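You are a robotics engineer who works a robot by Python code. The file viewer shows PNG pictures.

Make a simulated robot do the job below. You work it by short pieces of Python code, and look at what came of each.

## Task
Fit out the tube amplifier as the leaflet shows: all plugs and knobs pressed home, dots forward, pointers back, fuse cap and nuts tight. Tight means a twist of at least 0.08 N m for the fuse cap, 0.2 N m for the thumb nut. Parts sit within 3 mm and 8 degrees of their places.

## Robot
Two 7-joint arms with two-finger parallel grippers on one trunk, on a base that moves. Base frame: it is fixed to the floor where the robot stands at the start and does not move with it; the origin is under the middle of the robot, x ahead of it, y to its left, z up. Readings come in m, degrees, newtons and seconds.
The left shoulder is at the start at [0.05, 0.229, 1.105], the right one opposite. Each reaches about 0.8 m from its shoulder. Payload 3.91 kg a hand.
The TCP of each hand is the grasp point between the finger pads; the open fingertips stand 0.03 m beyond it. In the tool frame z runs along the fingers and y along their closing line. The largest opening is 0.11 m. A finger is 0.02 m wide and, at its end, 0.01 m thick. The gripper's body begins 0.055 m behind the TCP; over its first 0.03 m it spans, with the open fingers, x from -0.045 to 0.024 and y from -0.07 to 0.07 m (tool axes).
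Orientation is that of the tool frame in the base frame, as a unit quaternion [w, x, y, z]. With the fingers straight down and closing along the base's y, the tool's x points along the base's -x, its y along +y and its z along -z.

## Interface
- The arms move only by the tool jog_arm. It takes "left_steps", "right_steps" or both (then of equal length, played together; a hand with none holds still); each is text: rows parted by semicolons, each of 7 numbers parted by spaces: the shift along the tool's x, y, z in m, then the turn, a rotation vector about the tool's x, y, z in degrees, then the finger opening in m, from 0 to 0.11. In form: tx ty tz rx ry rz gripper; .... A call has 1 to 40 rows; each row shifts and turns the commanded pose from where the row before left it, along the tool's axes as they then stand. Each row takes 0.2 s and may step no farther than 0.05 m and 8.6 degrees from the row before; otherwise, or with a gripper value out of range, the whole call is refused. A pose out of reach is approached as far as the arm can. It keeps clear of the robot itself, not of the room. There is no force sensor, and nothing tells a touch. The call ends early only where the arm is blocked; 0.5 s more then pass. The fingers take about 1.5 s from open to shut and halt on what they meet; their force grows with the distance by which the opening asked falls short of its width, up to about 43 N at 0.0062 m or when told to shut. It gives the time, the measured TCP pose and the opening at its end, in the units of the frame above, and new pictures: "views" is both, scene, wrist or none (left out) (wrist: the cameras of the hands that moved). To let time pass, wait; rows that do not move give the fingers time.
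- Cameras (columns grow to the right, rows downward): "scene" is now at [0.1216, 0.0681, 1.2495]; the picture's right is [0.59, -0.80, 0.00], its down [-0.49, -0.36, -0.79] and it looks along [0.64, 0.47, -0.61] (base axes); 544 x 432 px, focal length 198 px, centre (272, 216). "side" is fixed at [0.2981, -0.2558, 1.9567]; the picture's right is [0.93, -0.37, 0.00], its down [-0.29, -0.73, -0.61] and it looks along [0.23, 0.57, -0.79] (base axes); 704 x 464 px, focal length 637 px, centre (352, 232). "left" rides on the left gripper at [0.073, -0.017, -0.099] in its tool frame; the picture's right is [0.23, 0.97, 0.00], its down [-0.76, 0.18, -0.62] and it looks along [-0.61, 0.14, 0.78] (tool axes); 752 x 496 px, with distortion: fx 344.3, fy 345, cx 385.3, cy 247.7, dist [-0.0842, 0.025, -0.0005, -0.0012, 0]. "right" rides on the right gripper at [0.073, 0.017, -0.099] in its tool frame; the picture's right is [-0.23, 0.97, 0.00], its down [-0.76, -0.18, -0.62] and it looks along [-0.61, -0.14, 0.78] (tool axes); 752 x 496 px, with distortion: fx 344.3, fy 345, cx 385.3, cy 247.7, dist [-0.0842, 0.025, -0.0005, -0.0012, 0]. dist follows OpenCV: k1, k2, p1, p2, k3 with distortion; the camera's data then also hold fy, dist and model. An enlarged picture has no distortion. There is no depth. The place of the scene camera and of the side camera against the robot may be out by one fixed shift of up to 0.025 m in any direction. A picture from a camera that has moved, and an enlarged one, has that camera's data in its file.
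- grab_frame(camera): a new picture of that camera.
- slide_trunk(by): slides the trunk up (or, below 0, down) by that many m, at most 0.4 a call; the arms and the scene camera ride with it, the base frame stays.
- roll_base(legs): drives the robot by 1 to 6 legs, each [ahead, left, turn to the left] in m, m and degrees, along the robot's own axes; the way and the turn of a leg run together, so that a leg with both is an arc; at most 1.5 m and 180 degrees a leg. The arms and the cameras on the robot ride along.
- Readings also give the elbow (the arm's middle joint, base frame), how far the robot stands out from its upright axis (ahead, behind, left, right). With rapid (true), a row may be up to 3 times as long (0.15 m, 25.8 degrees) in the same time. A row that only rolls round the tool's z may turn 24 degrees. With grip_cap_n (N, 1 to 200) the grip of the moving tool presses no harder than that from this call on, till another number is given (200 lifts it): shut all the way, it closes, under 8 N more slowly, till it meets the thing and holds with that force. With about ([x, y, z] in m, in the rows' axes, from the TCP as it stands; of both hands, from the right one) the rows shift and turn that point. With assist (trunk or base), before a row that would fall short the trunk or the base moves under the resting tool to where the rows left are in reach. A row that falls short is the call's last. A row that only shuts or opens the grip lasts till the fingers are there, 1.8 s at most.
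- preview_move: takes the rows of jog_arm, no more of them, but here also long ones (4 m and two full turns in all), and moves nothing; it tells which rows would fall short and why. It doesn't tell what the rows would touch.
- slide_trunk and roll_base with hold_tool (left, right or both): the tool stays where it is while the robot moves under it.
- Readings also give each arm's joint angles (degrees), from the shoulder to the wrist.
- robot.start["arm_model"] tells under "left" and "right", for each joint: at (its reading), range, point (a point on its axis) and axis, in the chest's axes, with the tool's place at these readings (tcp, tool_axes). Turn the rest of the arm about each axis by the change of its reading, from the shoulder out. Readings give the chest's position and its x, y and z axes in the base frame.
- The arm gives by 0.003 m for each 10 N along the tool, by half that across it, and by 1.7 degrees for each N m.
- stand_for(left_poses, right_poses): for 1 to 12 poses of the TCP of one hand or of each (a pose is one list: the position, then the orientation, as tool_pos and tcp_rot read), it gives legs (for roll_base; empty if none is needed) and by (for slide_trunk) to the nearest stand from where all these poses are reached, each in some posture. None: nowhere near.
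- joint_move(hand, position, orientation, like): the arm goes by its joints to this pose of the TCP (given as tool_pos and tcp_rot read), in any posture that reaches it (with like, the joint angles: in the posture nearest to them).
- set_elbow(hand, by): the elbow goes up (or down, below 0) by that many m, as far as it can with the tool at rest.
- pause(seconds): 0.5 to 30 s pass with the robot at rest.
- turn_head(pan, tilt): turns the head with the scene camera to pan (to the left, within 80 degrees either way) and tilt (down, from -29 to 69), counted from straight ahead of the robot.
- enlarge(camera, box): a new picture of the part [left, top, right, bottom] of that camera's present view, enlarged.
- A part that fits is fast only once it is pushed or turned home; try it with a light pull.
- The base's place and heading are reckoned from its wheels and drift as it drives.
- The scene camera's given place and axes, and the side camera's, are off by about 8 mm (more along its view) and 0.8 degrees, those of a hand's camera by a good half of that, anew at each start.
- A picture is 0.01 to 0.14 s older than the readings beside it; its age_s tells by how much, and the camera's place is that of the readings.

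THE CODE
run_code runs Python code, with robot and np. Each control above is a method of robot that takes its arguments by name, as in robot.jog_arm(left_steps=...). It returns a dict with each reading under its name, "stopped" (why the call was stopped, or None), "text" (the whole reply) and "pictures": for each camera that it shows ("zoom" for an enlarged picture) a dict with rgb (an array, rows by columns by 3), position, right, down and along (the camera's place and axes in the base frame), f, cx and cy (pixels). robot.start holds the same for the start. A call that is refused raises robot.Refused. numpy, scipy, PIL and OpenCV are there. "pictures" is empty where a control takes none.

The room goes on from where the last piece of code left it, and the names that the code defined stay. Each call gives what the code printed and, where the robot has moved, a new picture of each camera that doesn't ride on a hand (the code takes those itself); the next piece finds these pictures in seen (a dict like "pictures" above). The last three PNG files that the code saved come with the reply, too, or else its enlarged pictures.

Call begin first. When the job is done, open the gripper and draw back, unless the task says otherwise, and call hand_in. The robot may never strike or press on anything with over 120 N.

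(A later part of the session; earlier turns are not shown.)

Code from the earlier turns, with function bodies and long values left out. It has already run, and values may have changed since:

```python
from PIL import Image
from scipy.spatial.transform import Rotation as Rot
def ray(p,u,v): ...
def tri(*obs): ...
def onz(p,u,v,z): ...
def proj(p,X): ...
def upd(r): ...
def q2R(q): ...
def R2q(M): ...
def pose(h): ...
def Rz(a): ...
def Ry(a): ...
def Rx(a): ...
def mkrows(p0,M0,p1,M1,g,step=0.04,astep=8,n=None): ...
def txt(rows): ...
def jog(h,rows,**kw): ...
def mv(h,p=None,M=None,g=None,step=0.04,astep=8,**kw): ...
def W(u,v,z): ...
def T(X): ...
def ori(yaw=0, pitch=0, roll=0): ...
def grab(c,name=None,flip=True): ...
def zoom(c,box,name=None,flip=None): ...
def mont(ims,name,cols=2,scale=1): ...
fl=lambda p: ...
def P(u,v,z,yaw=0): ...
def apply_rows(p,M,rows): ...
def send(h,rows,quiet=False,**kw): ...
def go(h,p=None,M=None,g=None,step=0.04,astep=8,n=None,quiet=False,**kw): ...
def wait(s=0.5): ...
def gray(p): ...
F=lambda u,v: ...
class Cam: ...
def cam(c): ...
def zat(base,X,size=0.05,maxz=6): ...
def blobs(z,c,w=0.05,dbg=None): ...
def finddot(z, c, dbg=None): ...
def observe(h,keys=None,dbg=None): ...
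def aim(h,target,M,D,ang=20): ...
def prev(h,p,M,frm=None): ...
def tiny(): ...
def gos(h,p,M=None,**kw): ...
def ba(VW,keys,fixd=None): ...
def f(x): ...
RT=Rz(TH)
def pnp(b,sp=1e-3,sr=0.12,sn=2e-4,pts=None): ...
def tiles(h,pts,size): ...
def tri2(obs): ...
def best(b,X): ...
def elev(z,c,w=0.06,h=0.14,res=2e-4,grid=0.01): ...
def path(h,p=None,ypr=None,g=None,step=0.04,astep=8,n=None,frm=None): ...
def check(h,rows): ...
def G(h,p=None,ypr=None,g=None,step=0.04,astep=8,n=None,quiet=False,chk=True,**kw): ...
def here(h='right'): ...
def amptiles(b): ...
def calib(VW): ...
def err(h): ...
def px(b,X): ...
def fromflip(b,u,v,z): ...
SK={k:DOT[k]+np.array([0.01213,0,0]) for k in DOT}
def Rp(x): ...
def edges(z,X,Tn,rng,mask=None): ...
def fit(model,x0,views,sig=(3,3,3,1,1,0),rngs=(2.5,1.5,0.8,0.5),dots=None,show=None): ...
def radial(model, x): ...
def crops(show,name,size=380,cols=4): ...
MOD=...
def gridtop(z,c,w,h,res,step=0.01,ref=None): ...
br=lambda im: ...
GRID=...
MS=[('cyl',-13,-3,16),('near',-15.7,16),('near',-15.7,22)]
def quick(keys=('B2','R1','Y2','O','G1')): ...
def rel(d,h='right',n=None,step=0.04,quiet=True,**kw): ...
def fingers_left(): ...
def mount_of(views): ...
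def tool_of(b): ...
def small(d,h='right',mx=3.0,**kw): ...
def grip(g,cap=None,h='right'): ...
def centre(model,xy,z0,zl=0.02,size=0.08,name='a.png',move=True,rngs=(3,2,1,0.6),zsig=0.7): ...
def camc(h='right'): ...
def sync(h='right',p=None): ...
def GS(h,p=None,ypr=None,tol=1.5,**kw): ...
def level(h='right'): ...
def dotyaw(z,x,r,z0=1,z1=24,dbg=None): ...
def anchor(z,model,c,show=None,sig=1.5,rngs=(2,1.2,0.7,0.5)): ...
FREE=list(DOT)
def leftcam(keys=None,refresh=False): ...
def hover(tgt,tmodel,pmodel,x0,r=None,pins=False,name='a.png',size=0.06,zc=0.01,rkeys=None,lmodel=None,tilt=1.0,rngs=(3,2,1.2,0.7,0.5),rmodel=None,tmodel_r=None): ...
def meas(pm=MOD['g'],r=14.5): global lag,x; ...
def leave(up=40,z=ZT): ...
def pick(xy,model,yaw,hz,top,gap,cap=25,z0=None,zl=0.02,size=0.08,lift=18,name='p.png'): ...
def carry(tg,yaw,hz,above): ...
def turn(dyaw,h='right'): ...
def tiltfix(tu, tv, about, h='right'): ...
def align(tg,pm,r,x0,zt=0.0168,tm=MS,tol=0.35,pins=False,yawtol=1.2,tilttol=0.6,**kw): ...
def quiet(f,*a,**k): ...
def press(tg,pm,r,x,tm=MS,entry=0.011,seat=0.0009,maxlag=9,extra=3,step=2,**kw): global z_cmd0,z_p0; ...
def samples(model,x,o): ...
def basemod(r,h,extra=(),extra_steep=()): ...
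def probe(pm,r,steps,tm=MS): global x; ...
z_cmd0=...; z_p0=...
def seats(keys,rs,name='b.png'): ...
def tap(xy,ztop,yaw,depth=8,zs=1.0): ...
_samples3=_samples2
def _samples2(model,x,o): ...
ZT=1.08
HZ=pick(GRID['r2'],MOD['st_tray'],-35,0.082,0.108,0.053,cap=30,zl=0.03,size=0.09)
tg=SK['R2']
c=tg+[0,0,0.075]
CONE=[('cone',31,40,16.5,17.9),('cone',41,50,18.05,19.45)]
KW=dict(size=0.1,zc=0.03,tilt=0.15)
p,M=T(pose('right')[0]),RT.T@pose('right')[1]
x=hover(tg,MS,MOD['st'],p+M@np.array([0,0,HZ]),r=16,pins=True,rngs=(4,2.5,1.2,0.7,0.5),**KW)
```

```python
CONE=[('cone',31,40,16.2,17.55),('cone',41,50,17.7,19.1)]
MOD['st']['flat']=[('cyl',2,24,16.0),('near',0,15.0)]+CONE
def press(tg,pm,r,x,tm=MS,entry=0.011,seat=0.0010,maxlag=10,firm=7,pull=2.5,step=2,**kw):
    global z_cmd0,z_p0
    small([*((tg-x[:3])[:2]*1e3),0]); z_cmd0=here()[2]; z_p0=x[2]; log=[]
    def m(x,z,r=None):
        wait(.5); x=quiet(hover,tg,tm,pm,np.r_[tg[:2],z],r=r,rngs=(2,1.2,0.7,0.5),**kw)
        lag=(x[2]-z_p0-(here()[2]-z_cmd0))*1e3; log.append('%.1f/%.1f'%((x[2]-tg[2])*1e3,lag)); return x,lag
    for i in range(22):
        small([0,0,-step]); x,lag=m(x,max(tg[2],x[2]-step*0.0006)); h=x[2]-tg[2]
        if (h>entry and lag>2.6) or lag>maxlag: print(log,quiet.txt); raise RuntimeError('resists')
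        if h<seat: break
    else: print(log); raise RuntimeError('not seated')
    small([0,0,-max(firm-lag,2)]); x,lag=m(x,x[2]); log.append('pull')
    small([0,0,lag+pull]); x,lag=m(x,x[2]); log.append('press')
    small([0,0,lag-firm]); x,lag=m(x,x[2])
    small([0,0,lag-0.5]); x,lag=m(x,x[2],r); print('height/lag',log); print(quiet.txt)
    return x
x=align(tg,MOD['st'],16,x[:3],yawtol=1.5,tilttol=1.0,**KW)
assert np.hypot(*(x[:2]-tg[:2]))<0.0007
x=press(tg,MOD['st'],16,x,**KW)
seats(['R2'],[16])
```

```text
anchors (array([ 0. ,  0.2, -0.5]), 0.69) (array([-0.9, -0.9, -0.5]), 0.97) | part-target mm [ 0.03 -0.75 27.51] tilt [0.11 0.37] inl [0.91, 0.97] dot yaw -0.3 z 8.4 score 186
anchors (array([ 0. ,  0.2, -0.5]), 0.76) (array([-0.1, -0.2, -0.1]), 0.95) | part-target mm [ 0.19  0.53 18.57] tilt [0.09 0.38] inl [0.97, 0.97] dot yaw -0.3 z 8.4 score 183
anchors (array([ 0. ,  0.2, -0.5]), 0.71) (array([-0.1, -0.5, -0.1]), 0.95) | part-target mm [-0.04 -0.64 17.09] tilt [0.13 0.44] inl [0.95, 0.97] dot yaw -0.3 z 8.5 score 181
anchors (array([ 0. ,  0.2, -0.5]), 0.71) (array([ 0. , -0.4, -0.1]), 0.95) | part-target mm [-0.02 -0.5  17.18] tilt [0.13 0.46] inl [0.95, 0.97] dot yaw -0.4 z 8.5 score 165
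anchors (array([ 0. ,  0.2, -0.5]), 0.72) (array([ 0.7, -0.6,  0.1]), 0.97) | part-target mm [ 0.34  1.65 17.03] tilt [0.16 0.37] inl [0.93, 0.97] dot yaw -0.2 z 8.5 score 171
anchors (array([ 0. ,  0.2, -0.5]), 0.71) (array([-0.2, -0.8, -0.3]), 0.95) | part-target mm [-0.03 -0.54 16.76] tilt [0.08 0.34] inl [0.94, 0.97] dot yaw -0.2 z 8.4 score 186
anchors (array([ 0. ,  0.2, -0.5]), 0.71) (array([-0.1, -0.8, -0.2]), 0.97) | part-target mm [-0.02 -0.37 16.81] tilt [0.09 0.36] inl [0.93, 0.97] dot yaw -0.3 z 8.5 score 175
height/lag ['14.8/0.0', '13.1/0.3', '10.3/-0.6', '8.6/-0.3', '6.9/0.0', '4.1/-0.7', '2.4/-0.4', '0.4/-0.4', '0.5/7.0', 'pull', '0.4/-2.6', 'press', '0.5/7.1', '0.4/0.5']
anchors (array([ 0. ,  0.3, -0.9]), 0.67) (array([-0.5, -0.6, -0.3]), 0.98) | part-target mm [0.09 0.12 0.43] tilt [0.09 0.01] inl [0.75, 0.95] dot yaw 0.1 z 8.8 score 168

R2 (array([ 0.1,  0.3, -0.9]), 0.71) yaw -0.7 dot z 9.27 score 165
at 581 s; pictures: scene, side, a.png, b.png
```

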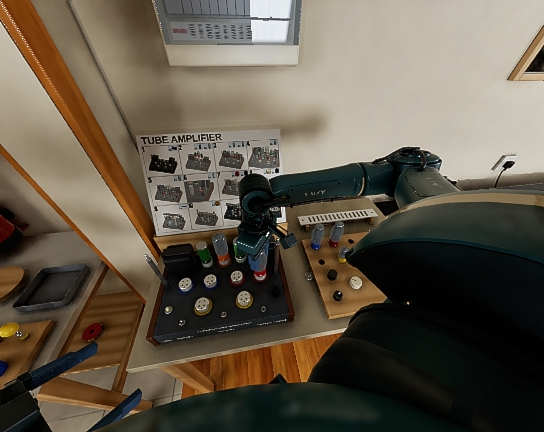

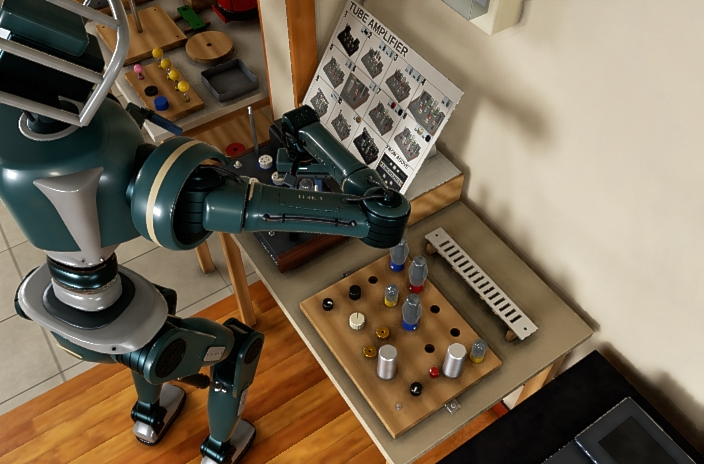

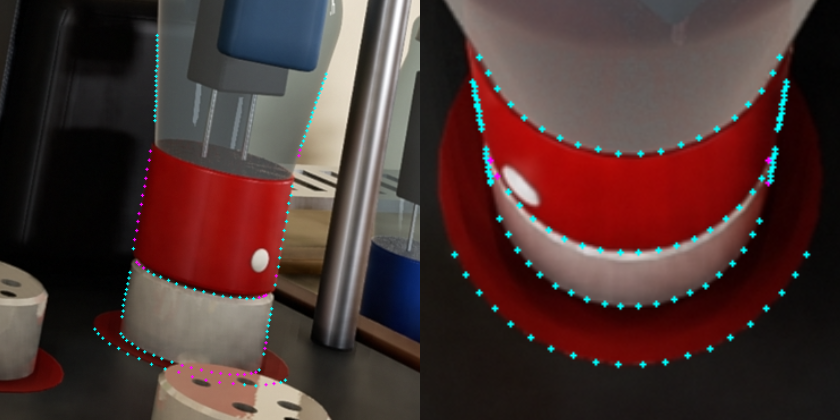

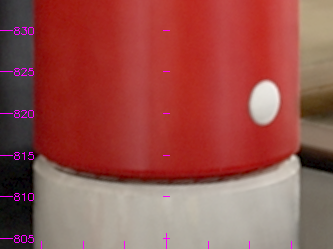

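```python
probe(MOD['st'],16,[3,1.5,1.5,-3,-3,-3,-3,-1,3,3,1.5])
seats(['R2'],[16])
```

```text
['0.43/-2.5/tool 81.4', '0.42/-4.1/tool 81.5', '0.42/-5.6/tool 86.6', '2.29/-0.7/tool 81.0', '0.43/0.4/tool 81.0', '0.45/3.5/tool 81.0', '0.48/6.5/tool 81.0', '0.46/7.5/tool 80.9', '0.48/4.5/tool 81.0', '0.46/1.5/tool 81.0', '0.46/-0.0/tool 81.0']
R2 (array([ 0. ,  0.3, -0.8]), 0.67) yaw -0.7 dot z 9.25 score 166
at 592 s; pictures: scene, side, a.png, b.png
```

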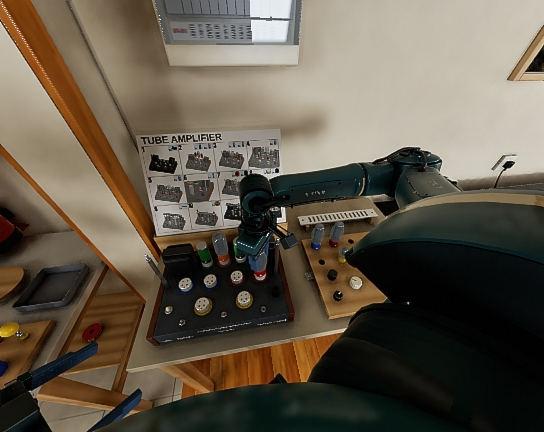

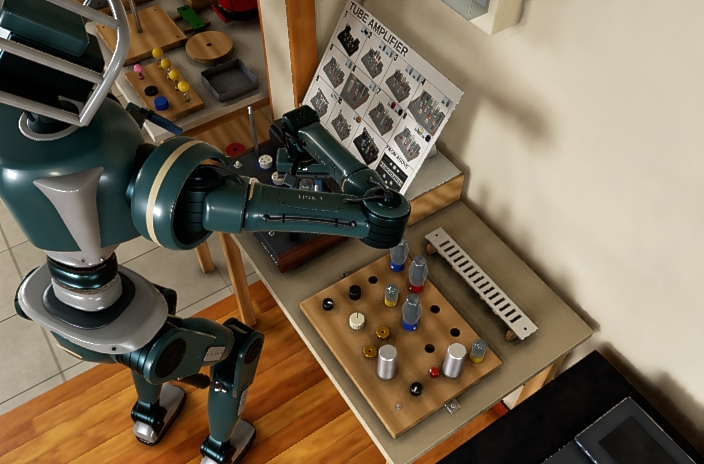

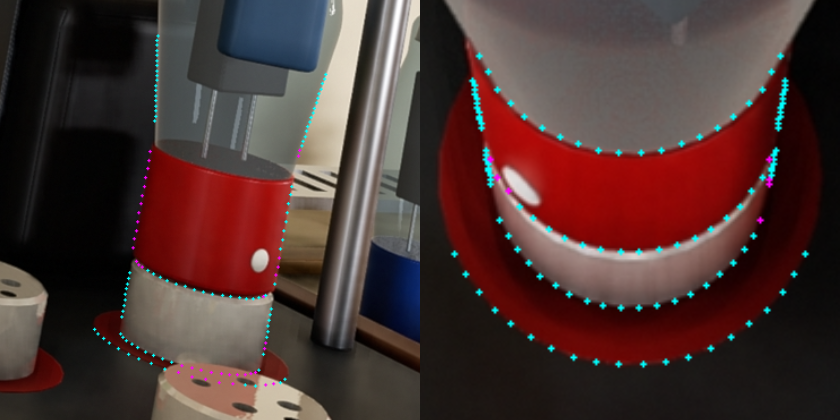

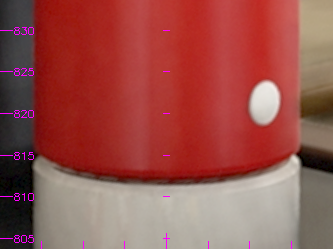

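```python
probe(MOD['st'],16,[3,-3,-3,-3,3,3])
grip(0.050); FREE.remove('R2'); small((0,0,63)); G('right',(*here()[:2],1.02),quiet=True)
for k in['G2','G1']: tap(SK[k][:2],0.8812,-60,depth=12,zs=1.02)
seats(['G1','O','G2','R2'],[14.5,15.9,14.5,16])
```

```text
['0.46/-3.0/tool 80.9', '0.45/-0.0/tool 81.0', '0.47/3.0/tool 81.0', '0.50/6.0/tool 80.9', '0.46/3.0/tool 81.0', '0.44/-0.0/tool 81.0']
gap 0.0497
r at [0.7599 0.5656 0.9252] first [ 2.3 -0.3 -1.1] now [ 0.7 -1.1  0.8] [-0.05  0.32  0.01]
lag [-0.2, 2.3, 4.3, 5.1, 7.1, 9.1, 11.1, 13.1] tip z 0.8808999999999999
r at [0.7599 0.6656 0.9252] first [-2.1  2.6  0.6] now [-0.1 -1.6  0.3] [-0.19  0.13  0.11]
lag [3.5, 5.4, 7.4, 9.4, 11.4, 13.4] tip z 0.8815999999999998
G1 (array([-0.1,  0.2, -0.6]), 0.91) yaw -0.6 dot z 8.95 score 150
O (array([-0. ,  0.2, -0.6]), 0.59) yaw 0.0 dot z 9.07 score 141
G2 (array([-0. ,  0.2, -0.7]), 0.81) yaw -0.5 dot z 8.78 score 145
R2 (array([ 0.1,  0.3, -0.7]), 0.66) yaw -0.7 dot z 9.23 score 172
at 649 s; pictures: scene, side, a.png, b.png
```

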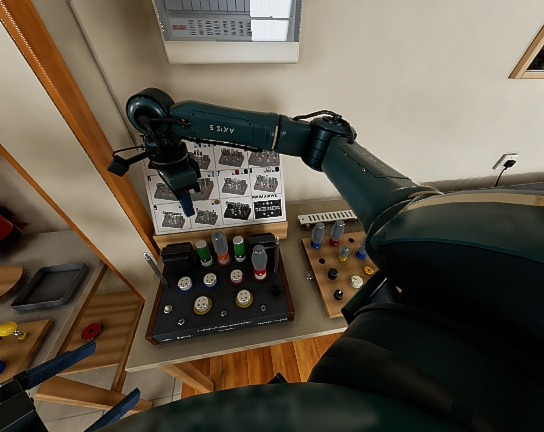

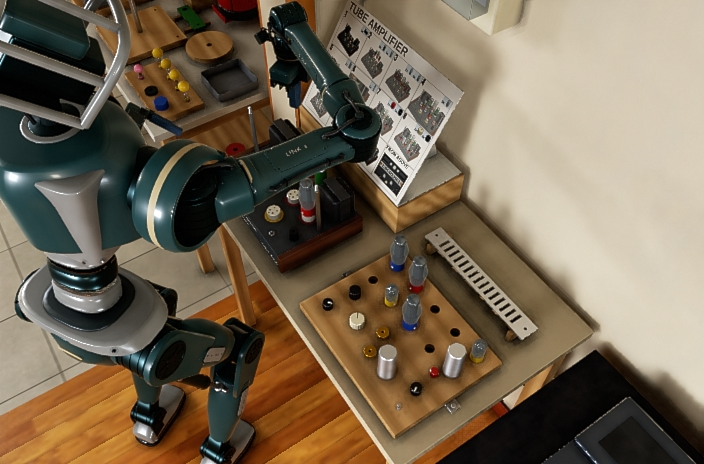

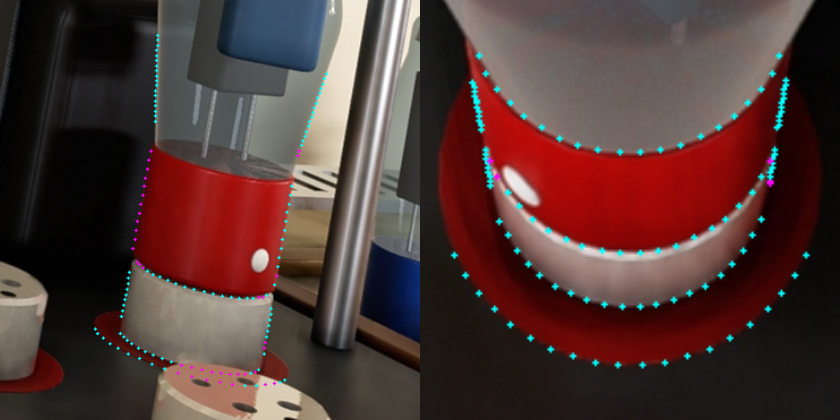

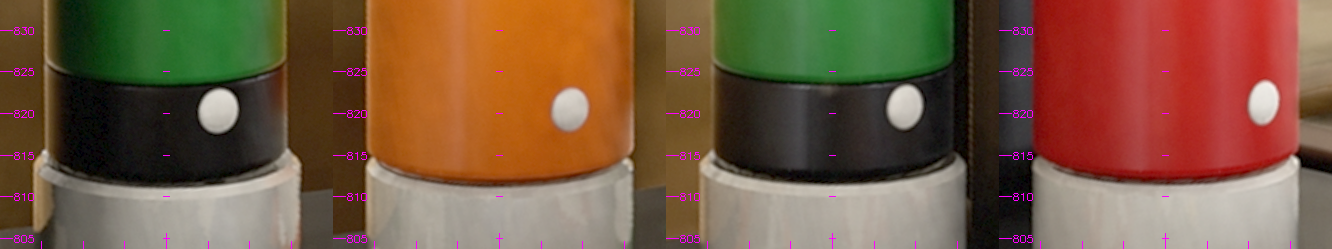

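```python
tap(SK['O'][:2],0.915,-60,depth=7,zs=1.02)
G('right',(*here()[:2],ZT),quiet=True)
def tube(src,dst,yp,ya,mod='st',r=16,hz=0.082,top=0.108,gap=0.053,cap=30,tmod='st_tray'):
    global tg,x,HZ
    HZ=quiet(pick,GRID[src],MOD[tmod],yp,hz,top,gap,cap=cap,zl=0.03,size=0.09); print(quiet.txt[-330:],HZ)
    tg=SK[dst]; carry(tg,ya,HZ,0.026)
    p,M=T(pose('right')[0]),RT.T@pose('right')[1]
    x=hover(tg,MS,MOD[mod],p+M@np.array([0,0,HZ]),r=r,rngs=(4,2.5,1.2,0.7,0.5),**KW)
def seat(dst,mod='st',r=16,**kw):
    global x
    x=quiet(align,tg,MOD[mod],r,x[:3],yawtol=1.5,tilttol=1.0,tol=0.45,**KW); print(quiet.txt[-400:])
    assert np.hypot(*(x[:2]-tg[:2]))<0.0008 and abs(x[5])<2
    x=press(tg,MOD[mod],r,x,**KW,**kw); seats([dst],[r])
tube('r1','R1',-70,-70)
```

```text
r at [0.7599 0.6156 0.959 ] first [-1.1 -2.1 -0.8] now [-0.   0.6  0. ] [-0.19  0.13  0.01]
lag [-0.4, 0.5, 2.5, 4.5, 6.5, 8.4] tip z 0.9138999999999998
 -117.27] tool xy [0.84 2.47]
part [0.7988 0.2386 0.7607] inl [0.97] from tool [  1.5   -0.07 -81.61] tool xy [-0.44  1.74]
gap 0.0398
part [0.799  0.2388 0.7603] inl [0.94] from tool [ -0.25   0.2  -81.74] tool xy [0.44 0.23]
part [0.7997 0.2378 0.776 ] inl [0.97] from tool [ -0.22  -0.13 -82.78] tool xy [0.13 0.03]
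gap 0.0398
 0.08176916094712605
r at [0.6919 0.5796 0.9345] first [ 0.3 -1.6 -0.7] now [0.1 2.8 0.2] [-0.17  0.15 -0.15]
[81.9, 51.2, -88.0, 118.2, -96.3, 88.7, -12.9]
anchors (array([-0.1,  0.1, -0.6]), 1.0) (array([-0.5, -0.2,  0. ]), 0.95) | part-target mm [-0.04  0.25 28.65] tilt [-0.26 -0.27] inl [0.86, 0.95] dot yaw -0.7 z 8.7 score 154
at 704 s; pictures: scene, side, p.png, a.png
```

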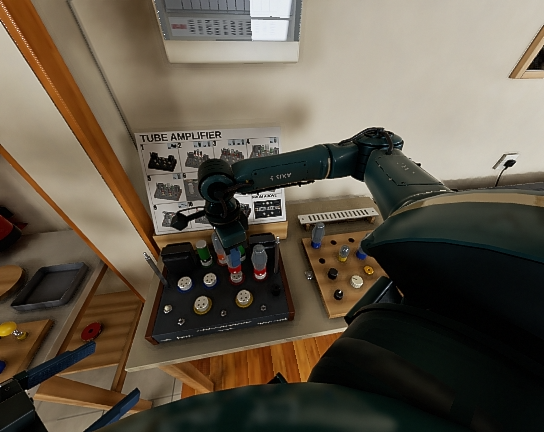

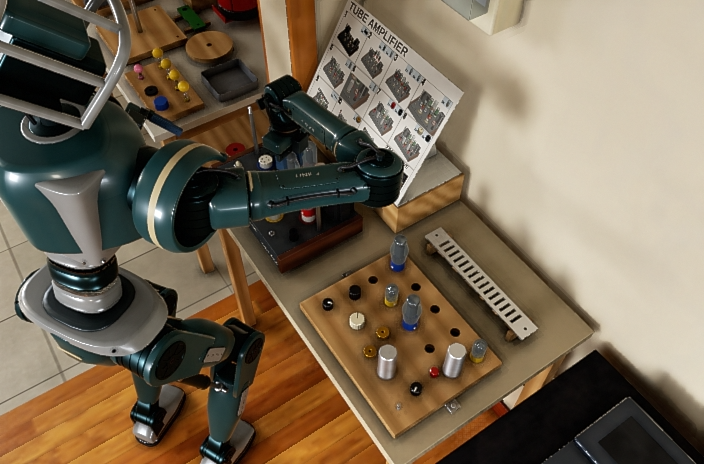

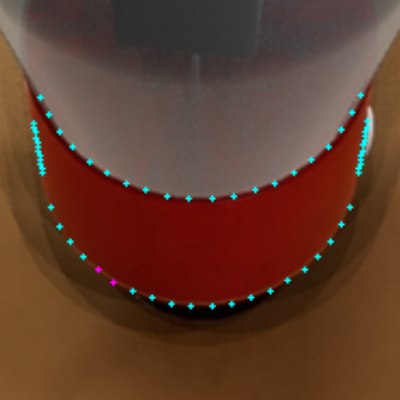

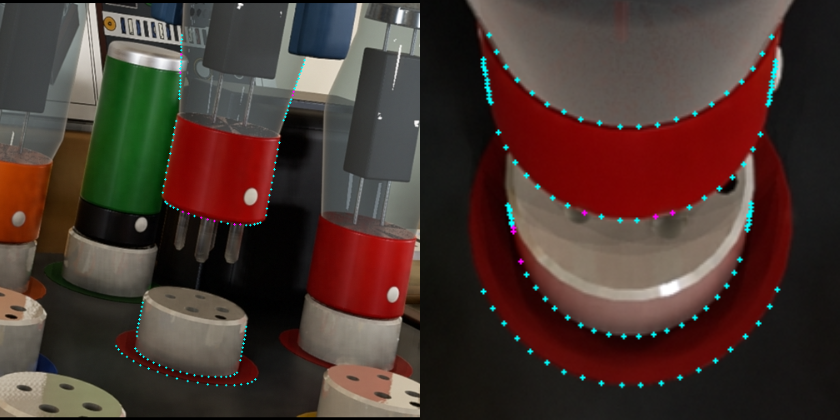

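```python
seat('R1')
grip(0.050); FREE.remove('R1'); small((0,0,63)); G('right',(*here()[:2],ZT),quiet=True)
tube('b2','B2',-8,-98)
```

```text
inl [0.81, 0.98] dot yaw -0.9 z 8.8 score 158
anchors (array([-0.1,  0.1, -0.6]), 1.0) (array([ 0.7,  0.5, -0.2]), 0.93) | part-target mm [-0.44 -1.13 16.33] tilt [-0.61 -0.31] inl [0.72, 0.98] dot yaw -1.1 z 8.8 score 147
anchors (array([-0.1,  0.1, -0.6]), 1.0) (array([-0.6,  0.4, -0.2]), 0.95) | part-target mm [ 0.82 -0.15 17.15] tilt [-0.55 -0.4 ] inl [0.78, 0.98] dot yaw -1.0 z 8.8 score 160

Traceback (most recent call last):
  File "code63", line 1, in <module>
    seat('R1')
    ~~~~^^^^^^
  File "code62", line 13, in seat
    assert np.hypot(*(x[:2]-tg[:2]))<0.0008 and abs(x[5])<2
           ^^^^^^^^^^^^^^^^^^^^^^^^^^^^^^^^^^^^^^^^^^^^^^^^
AssertionError
at 712 s; pictures: scene, side, a.png
```

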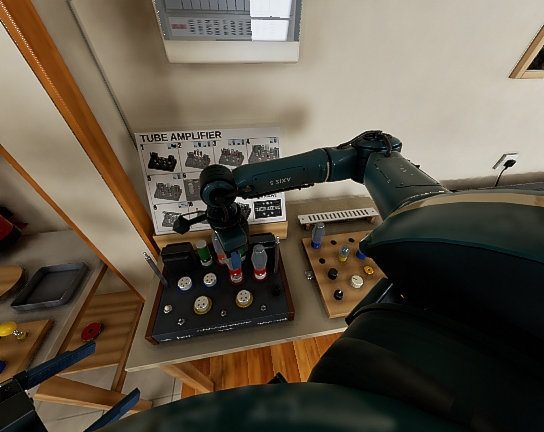

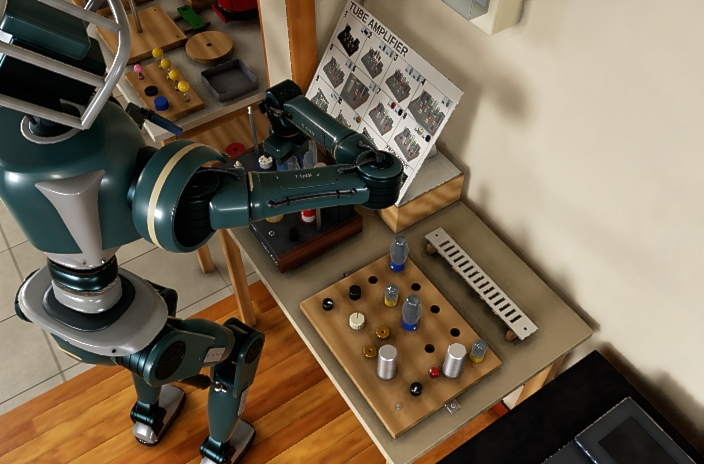

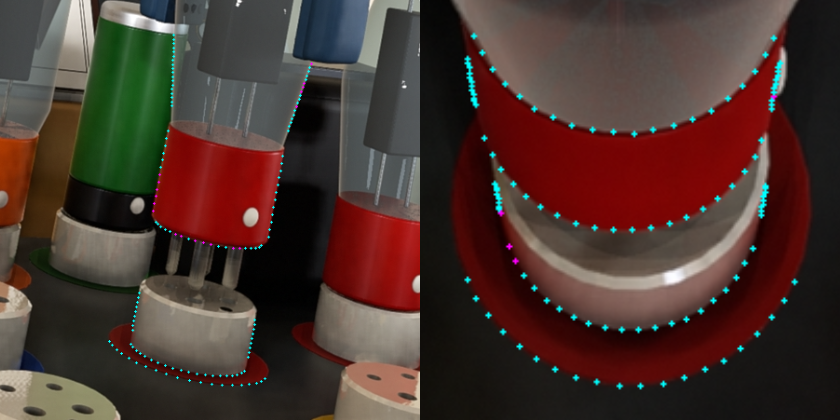

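```python
def align(tg,pm,r,x0,zt=0.0168,tm=MS,tol=0.35,pins=False,yawtol=1.2,tilttol=0.6,nit=12,**kw):
    x=quiet(hover,tg,tm,pm,x0,r=r,pins=pins,**kw); log=[]
    for it in range(nit):
        d=(tg+[0,0,zt]-x[:3])*1e3; rot=False; log.append((-d).round(1).tolist())
        if abs(x[5])>yawtol and it<5: turn(-x[5]); rot=True; log.append('yaw')
        if np.hypot(*x[3:5])>tilttol and it<5: tiltfix(x[3],x[4],x[:3]); rot=True; log.append('tilt')
        if not rot and np.hypot(*d[:2])<tol and abs(d[2])<1.0: break
        if it==0 and d[2]<-2.5: d[2]+=2
        if it>1: d[:2]*=0.7
        small(d); wait(.5); x=quiet(hover,tg,tm,pm,np.r_[x[:3]+d/1e3],r=r,pins=pins,**kw)
    print(log); print(quiet.txt)
    return x
def seat(dst,mod='st',r=16,**kw):
    global x
    x=align(tg,MOD[mod],r,x[:3],yawtol=1.5,tilttol=1.0,tol=0.45,**KW)
    assert np.hypot(*(x[:2]-tg[:2]))<0.0008 and abs(x[5])<2
    x=press(tg,MOD[mod],r,x,**KW,**kw); seats([dst],[r])
seat('R1')
grip(0.050); FREE.remove('R1'); small((0,0,63)); G('right',(*here()[:2],ZT),quiet=True)
tube('b2','B2',-8,-98)
```

```text
[[0.8, -0.2, 0.3], [-0.3, -0.0, -0.9]]
anchors (array([-0.1,  0.1, -0.6]), 1.0) (array([ 0. ,  0.5, -0.2]), 0.93) | part-target mm [-0.3  -0.01 15.93] tilt [-0.63 -0.41] inl [0.75, 0.98] dot yaw -1.0 z 8.7 score 151

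height/lag ['14.7/0.7', '12.2/0.2', '9.9/0.0', '8.3/0.4', '7.3/1.4', '5.5/1.6', '3.5/1.5', '2.3/2.4', '0.7/2.8', '0.6/6.9', 'pull', '0.5/-2.6', 'press', '0.6/7.0', '0.5/0.5']
anchors (array([-0.2,  0.1, -0.8]), 1.0) (array([-0.3,  0. , -0. ]), 0.98) | part-target mm [ 0.15 -0.27  0.53] tilt [-0.68 -0.33] inl [0.88, 1.0] dot yaw -1.0 z 8.9 score 141

R1 (array([-0.2,  0.1, -0.7]), 0.98) yaw -0.8 dot z 9.30 score 141
gap 0.0498
-116.  ] tool xy [3.29 0.39]
part [0.7313 0.1705 0.7611] inl [1.0] from tool [  2.01  -0.35 -82.23] tool xy [-2.06  0.09]
gap 0.0395
part [0.7308 0.1699 0.7608] inl [1.0] from tool [ -0.57  -0.13 -81.8 ] tool xy [ 0.47 -0.08]
part [0.7306 0.1701 0.7795] inl [1.0] from tool [ -0.61  -0.11 -81.54] tool xy [ 0.61 -0.08]
gap 0.0395
 0.08259950445676445
r at [0.6919 0.6516 0.9353] first [-0.4 -4.7 -1. ] now [-0.8  0.6  2. ] [-0.04  0.25  0.14]
[85.0, 37.9, -90.7, 107.8, -94.7, 87.7, 17.9]
anchors (array([-0.1,  0.2, -0.7]), 0.57) (array([ 0.4,  0.2, -0.1]), 0.91) | part-target mm [ 0.22 -2.14 26.42] tilt [-0.26  0.  ] inl [0.71, 0.8] dot yaw -0.3 z 8.4 score 153
at 782 s; pictures: scene, side, b.png, p.png, a.png
```

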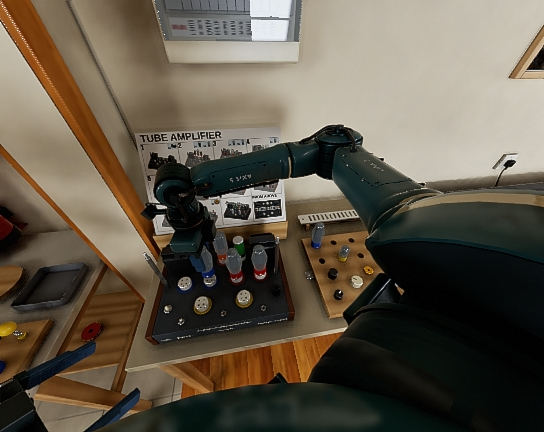

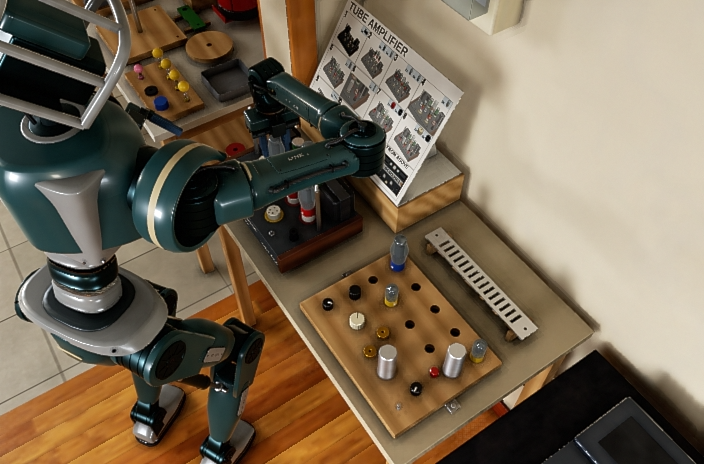

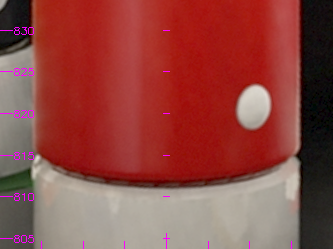

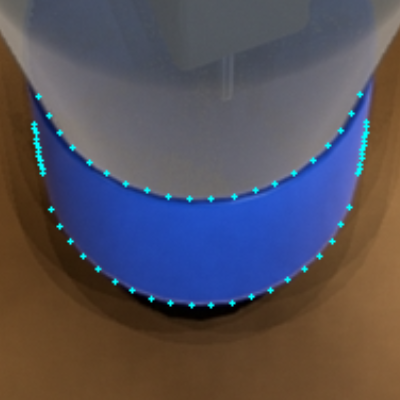

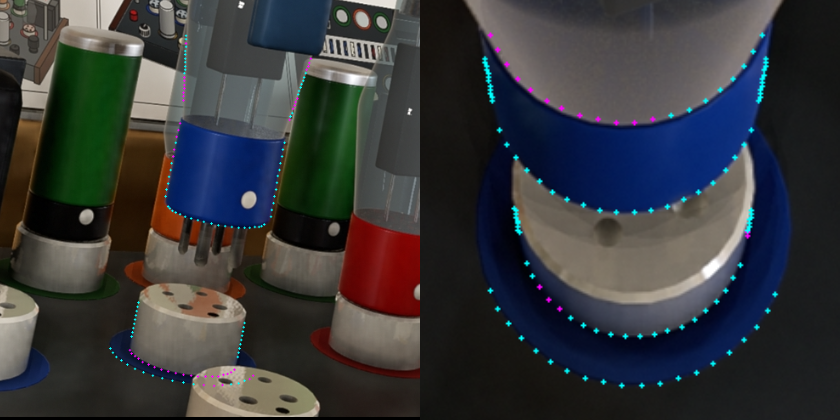

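```python
seat('B2',firm=8)
grip(0.050); FREE.remove('B2'); small((0,0,63)); G('right',(*here()[:2],ZT),quiet=True)
tube('b1','B1',-58,-58)
Image.fromarray(cam('right').rgb[::-1,::-1]).save('c.png')
```

```text
[[0.2, -2.1, 9.6], [-0.2, -0.1, 3.6], [0.1, 0.9, -0.1], [-1.1, -0.0, -0.4], [0.0, -0.2, 0.5]]
anchors (array([-0.1,  0.1, -0.6]), 0.59) (array([ 0.4, -0.1, -0. ]), 0.84) | part-target mm [ 0.   -0.23 17.26] tilt [-0.24  0.11] inl [0.82, 0.86] dot yaw -0.9 z 8.5 score 148

height/lag ['15.3/0.1', '13.2/-0.0', '10.9/-0.3', '8.7/-0.6', '7.5/0.2', '5.3/0.0', '3.9/0.7', '1.3/0.0', '0.5/1.2', '0.5/8.0', 'pull', '0.5/-2.5', 'press', '0.5/8.0', '0.5/0.5']
anchors (array([-0.2,  0.2, -1. ]), 0.66) (array([-0.1, -0.4,  0.2]), 0.97) | part-target mm [ 0.01 -0.19  0.49] tilt [-0.36 -0.02] inl [0.82, 0.94] dot yaw -0.9 z 8.9 score 136

B2 (array([-0.2,  0.2, -0.9]), 0.71) yaw -0.4 dot z 9.29 score 123
gap 0.0505
114.92] tool xy [ 0.66 -0.32]
part [0.7992 0.3074 0.7604] inl [0.89] from tool [  1.03  -0.91 -82.83] tool xy [-1.33  0.51]
gap 0.0397
part [0.7982 0.307  0.7604] inl [0.91] from tool [  0.26   0.3  -82.16] tool xy [0.13 0.51]
part [0.7983 0.306  0.7791] inl [0.86] from tool [  0.22   0.43 -81.83] tool xy [0.31 0.52]
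gap 0.0397
 0.08232844839175679
r at [0.6919 0.7176 0.935 ] first [ 3.9 -3.2  0.2] now [-1.3  2.3  0.4] [-0.03  0.16 -0.1 ]
[85.6, 25.6, -91.0, 95.2, -94.1, 87.5, -22.2]
anchors (array([-0.1,  0.1, -0.5]), 1.0) (array([ 0.3,  0.3, -0.1]), 0.98) | part-target mm [ 0.77 -0.59 24.43] tilt [ 0.17 -1.05] inl [0.94, 0.95] dot yaw -0.6 z 8.6 score 183
at 856 s; pictures: scene, side, p.png, a.png, c.png
```

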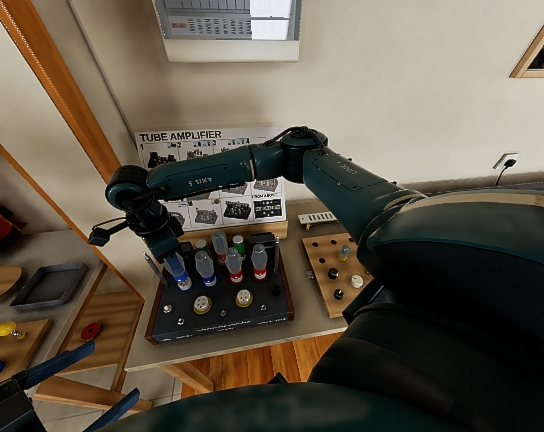

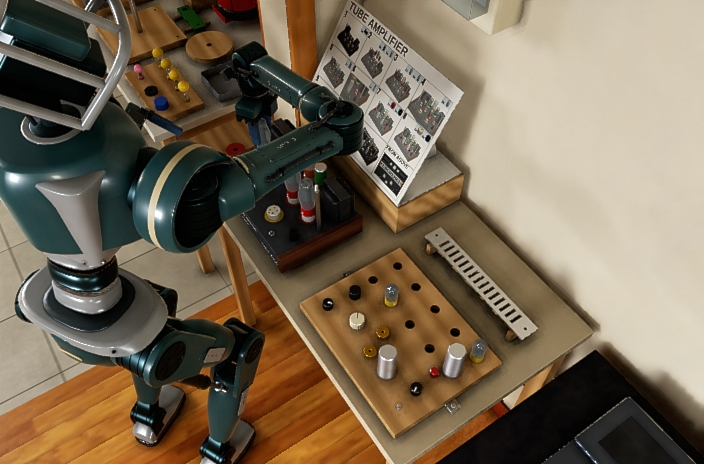

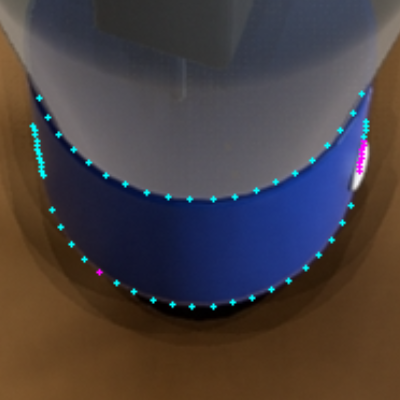

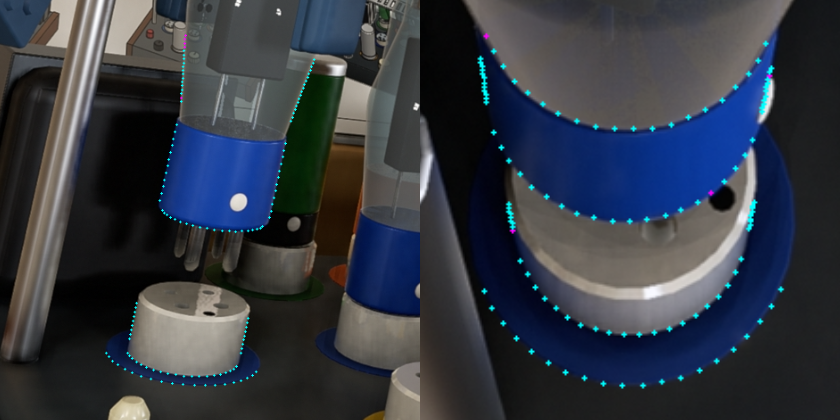

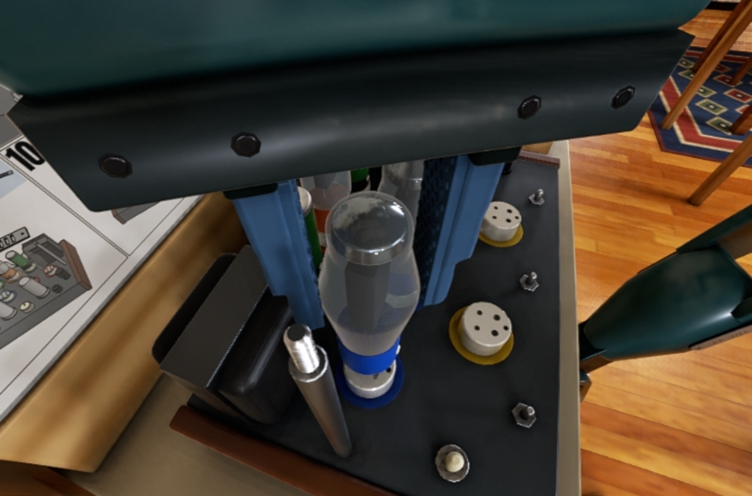

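```python
seat('B1',firm=8)
grip(0.050); FREE.remove('B1'); small((0,0,63)); G('right',(*here()[:2],1.03),quiet=True)
for k in['B1','B2','R1','R2']: quiet(tap,SK[k][:2],0.9215,-60 if k!='R2' else -90,depth=7.5,zs=1.03); print(k,quiet.txt.splitlines()[-1])
seats(['B1','B2','R1','R2'],[16]*4)
```

```text
[[0.8, -0.6, 7.6], 'tilt', [-1.0, 0.9, 1.6], [0.9, 0.1, -0.1], [-0.1, -0.5, 0.3], [0.1, -0.4, 0.5]]
anchors (array([-0.1,  0.1, -0.5]), 1.0) (array([ 0.7, -0.5,  0.3]), 0.88) | part-target mm [ 0.06 -0.42 17.28] tilt [-0.34  0.05] inl [0.81, 0.89] dot yaw -0.3 z 8.4 score 181

height/lag ['15.0/-0.3', '12.7/-0.6', '10.4/-0.9', '8.8/-0.5', '6.6/-0.7', '5.3/0.0', '3.0/-0.3', '0.3/-1.0', '0.4/8.1', 'pull', '0.4/-2.5', 'press', '0.5/8.0', '0.4/0.4']
anchors (array([-0.2,  0.1, -0.7]), 1.0) (array([ 0.4, -0.1,  0.1]), 0.98) | part-target mm [ 0.28 -0.25  0.37] tilt [-0.44 -0.47] inl [0.99, 0.97] dot yaw -0.6 z 8.9 score 178

B1 (array([-0.2,  0.2, -0.7]), 1.0) yaw -0.2 dot z 9.18 score 171
gap 0.0502
B1 lag [0.0, 1.6, 3.3, 5.3, 7.3, 9.3] tip z 0.9209999999999998
B2 lag [-0.2, -1.2, 0.3, 2.3, 4.3, 6.3, 8.3] tip z 0.9200999999999998
R1 lag [-2.2, -0.3, 1.7, 3.7, 5.7, 7.7] tip z 0.9203999999999999
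R2 lag [0.6, 2.6, 4.6, 6.6, 8.6] tip z 0.9206999999999999
B1 (array([-0.3, -0.1, -0.7]), 1.0) yaw -0.2 dot z 9.18 score 170
B2 (array([-0.2,  0. , -0.7]), 0.74) yaw -0.4 dot z 9.27 score 136
R1 (array([-0.2,  0. , -0.7]), 0.98) yaw -0.9 dot z 9.31 score 140
R2 (array([-0.1,  0.1, -0.7]), 0.66) yaw -0.7 dot z 9.25 score 164
at 953 s; pictures: scene, side, a.png, b.png
```

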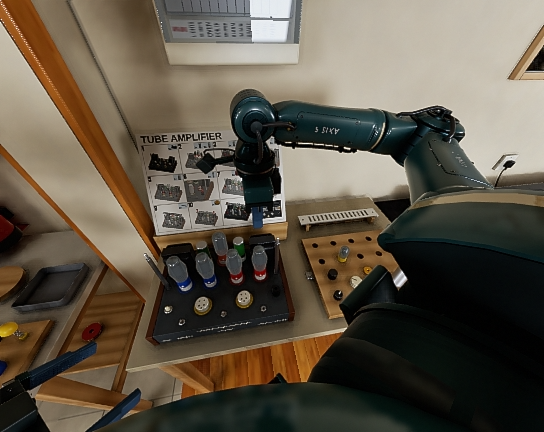

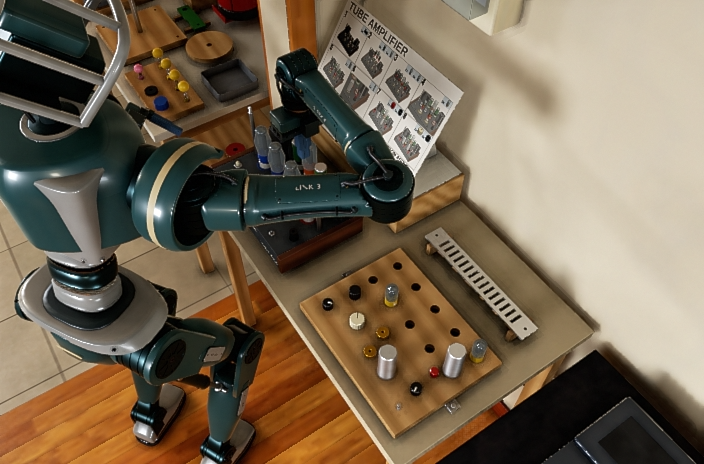

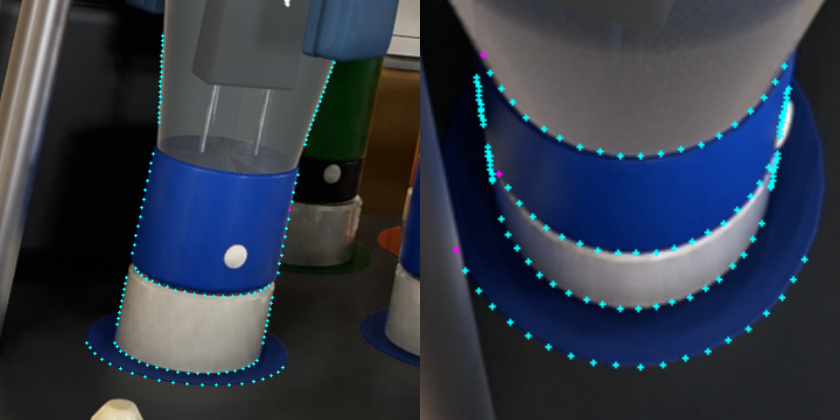

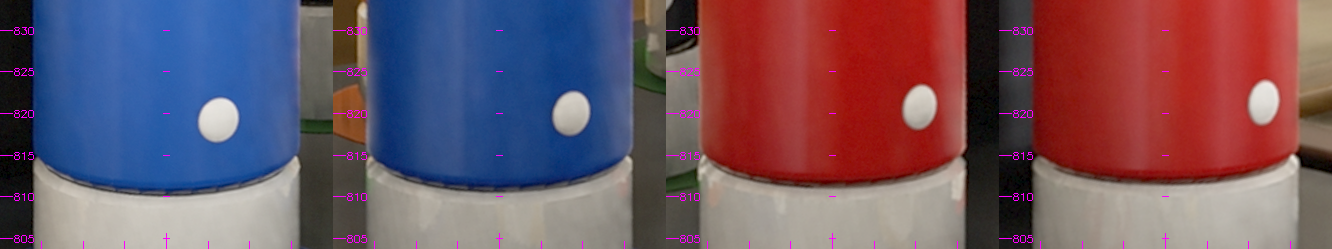

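```python
MOD['y_tray']=[('cyl',2,12,13.55),('near',1,13.55),('near',18,13.1)]
MOD['y']={'flat':[('cyl',2,16,13.55),('near',0,12.6),('cyl',21,32,13.3)],'steep':MOD['y_tray']}
G('right',(*here()[:2],ZT),quiet=True)
KW=dict(size=0.08,zc=0.02,tilt=0.15)
tube('y2','Y2',-50,40,mod='y',r=13.55,hz=0.062,top=0.062,gap=0.040,cap=25,tmod='y_tray')
print(radial(MOD['y'],x))
c=tg+[0,0,0.05]; mont([br(elev(zat(leftcam(),c,0.11),c,0.06,0.11,2e-4))],'b.png',1)
```

```text
7.09] tool xy [ 1.33 -0.18]
part [0.7988 0.0342 0.7609] inl [1.0] from tool [  0.13  -0.64 -61.25] tool xy [-0.55 -0.11]
gap 0.0256
part [0.7996 0.0337 0.7595] inl [1.0] from tool [ -0.76   0.48 -61.01] tool xy [ 0.91 -0.11]
part [0.7985 0.0347 0.7773] inl [0.72] from tool [ -0.43  -0.12 -62.67] tool xy [ 0.17 -0.16]
gap 0.0256
 0.06070695665740611
r at [0.6279 0.5636 0.9134] first [2.2 0.5 2. ] now [-1.1  0.5 -0.1] [0.22 0.06 0.01]
[75.1, 52.7, -87.4, 130.9, -102.7, 88.7, -112.0]
anchors (array([ 0. ,  0.3, -0.6]), 0.93) (array([-0.1,  0.5,  0.1]), 1.0) | part-target mm [ 0.52 -4.19 26.77] tilt [-0.03  0.58] inl [0.68, 0.95] dot yaw -0.4 z 8.4 score 142
{0: -0.03, 1: -0.02, 2: 0.12}
at 989 s; pictures: scene, side, p.png, a.png, b.png
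```

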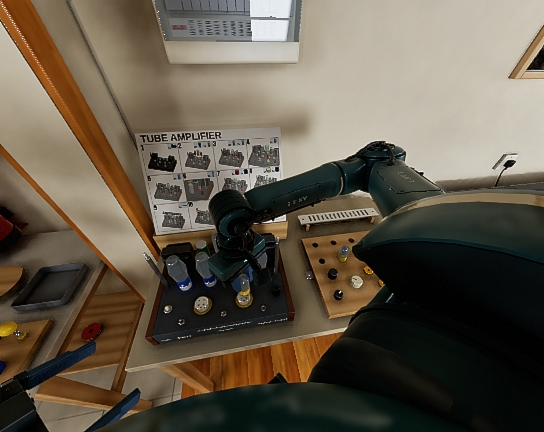

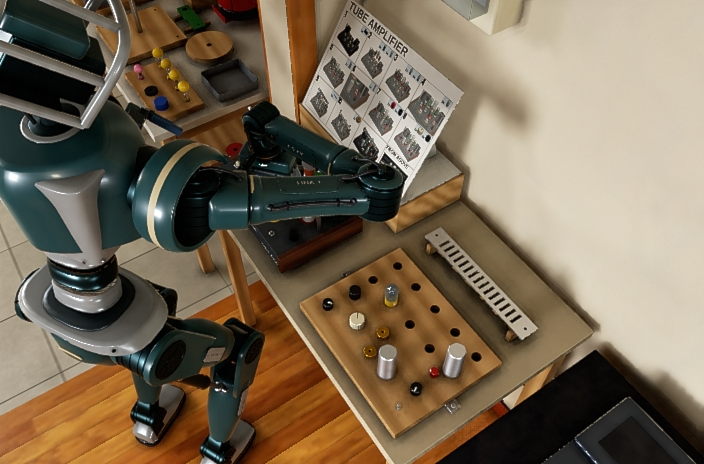

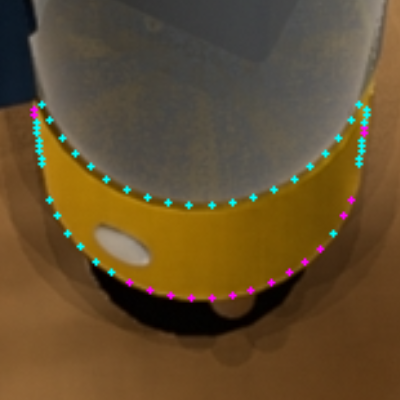

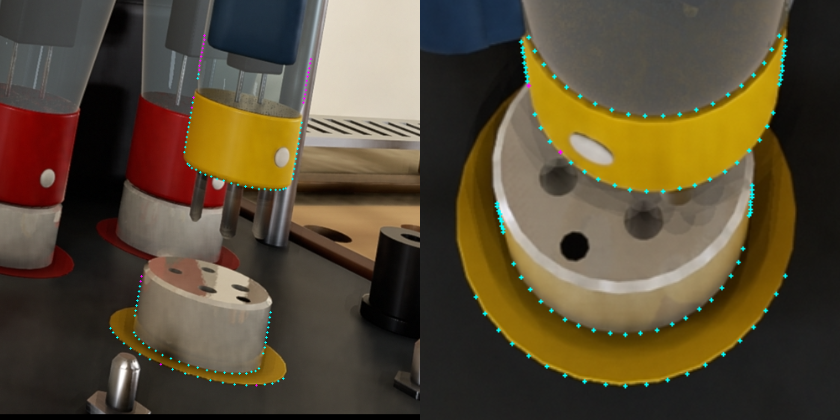

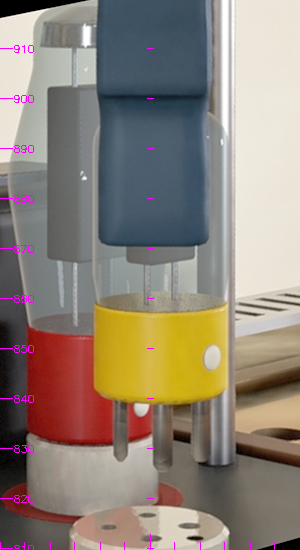

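```python
MOD['y']['flat']=[('cyl',2,16,13.55),('near',0,12.6),('cyl',21,29,13.1)]
seat('Y2',mod='y',r=13.55,firm=8)
grip(0.038); FREE.remove('Y2'); small((0,0,36)); G('right',(*here()[:2],ZT),quiet=True)
tube('y1','Y1',8,-82,mod='y',r=13.55,hz=0.062,top=0.062,gap=0.040,cap=25,tmod='y_tray')
```

```text
[[0.5, -4.2, 10.0], [-0.8, 1.2, 1.9], [-0.8, 0.2, -0.1], [-0.1, -0.9, -0.3], [0.2, 0.0, -0.3]]
anchors (array([ 0. ,  0.3, -0.6]), 0.93) (array([ 0.2, -0.4,  0. ]), 1.0) | part-target mm [ 0.16  0.03 16.46] tilt [-0.07  0.12] inl [0.9, 0.95] dot yaw -0.6 z 8.5 score 149

height/lag ['14.9/0.4', '12.8/0.3', '10.0/-0.4', '8.4/-0.0', '7.0/0.5', '4.8/0.4', '3.4/0.9', '1.7/1.3', '-0.2/1.3', '-0.2/8.0', 'pull', '-0.3/-2.6', 'press', '-0.2/8.0', '-0.3/0.5']
anchors (array([ 0. ,  0.4, -1. ]), 0.91) (array([-0. , -0.4, -0.1]), 1.0) | part-target mm [ 0.08  0.03 -0.28] tilt [-0.67  0.93] inl [0.5, 0.95] dot yaw 0.7 z 9.3 score 140

Y2 (array([ 0. ,  0.4, -1. ]), 0.88) yaw -1.1 dot z 9.38 score 133
gap 0.0385
.84] tool xy [-0.61  0.32]
part [0.731  0.2389 0.7605] inl [0.93] from tool [  1.35  -0.29 -62.11] tool xy [-1.61 -0.36]
gap 0.0254
part [0.7305 0.238  0.7605] inl [0.9] from tool [  0.38  -0.24 -61.13] tool xy [-0.65 -0.13]
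part [0.7315 0.2387 0.7811] inl [0.83] from tool [  0.32  -0.24 -61.08] tool xy [-0.64 -0.16]
gap 0.0254
 0.06091444873612473
r at [0.6279 0.6676 0.9136] first [-2.5  3.3 -1.8] now [ 1.7 -0.8 -0.4] [0.01 0.32 0.11]
[81.1, 32.6, -91.7, 114.1, -99.3, 87.1, 13.6]
anchors (array([-0.1,  0.2, -0.5]), 1.0) (array([ 0.3, -0.2,  0.1]), 1.0) | part-target mm [ 0.1  -2.57 28.11] tilt [-0.04  0.04] inl [0.85, 0.95] dot yaw -0.6 z 8.5 score 159
at 1054 s; pictures: scene, side, b.png, p.png, a.png
```

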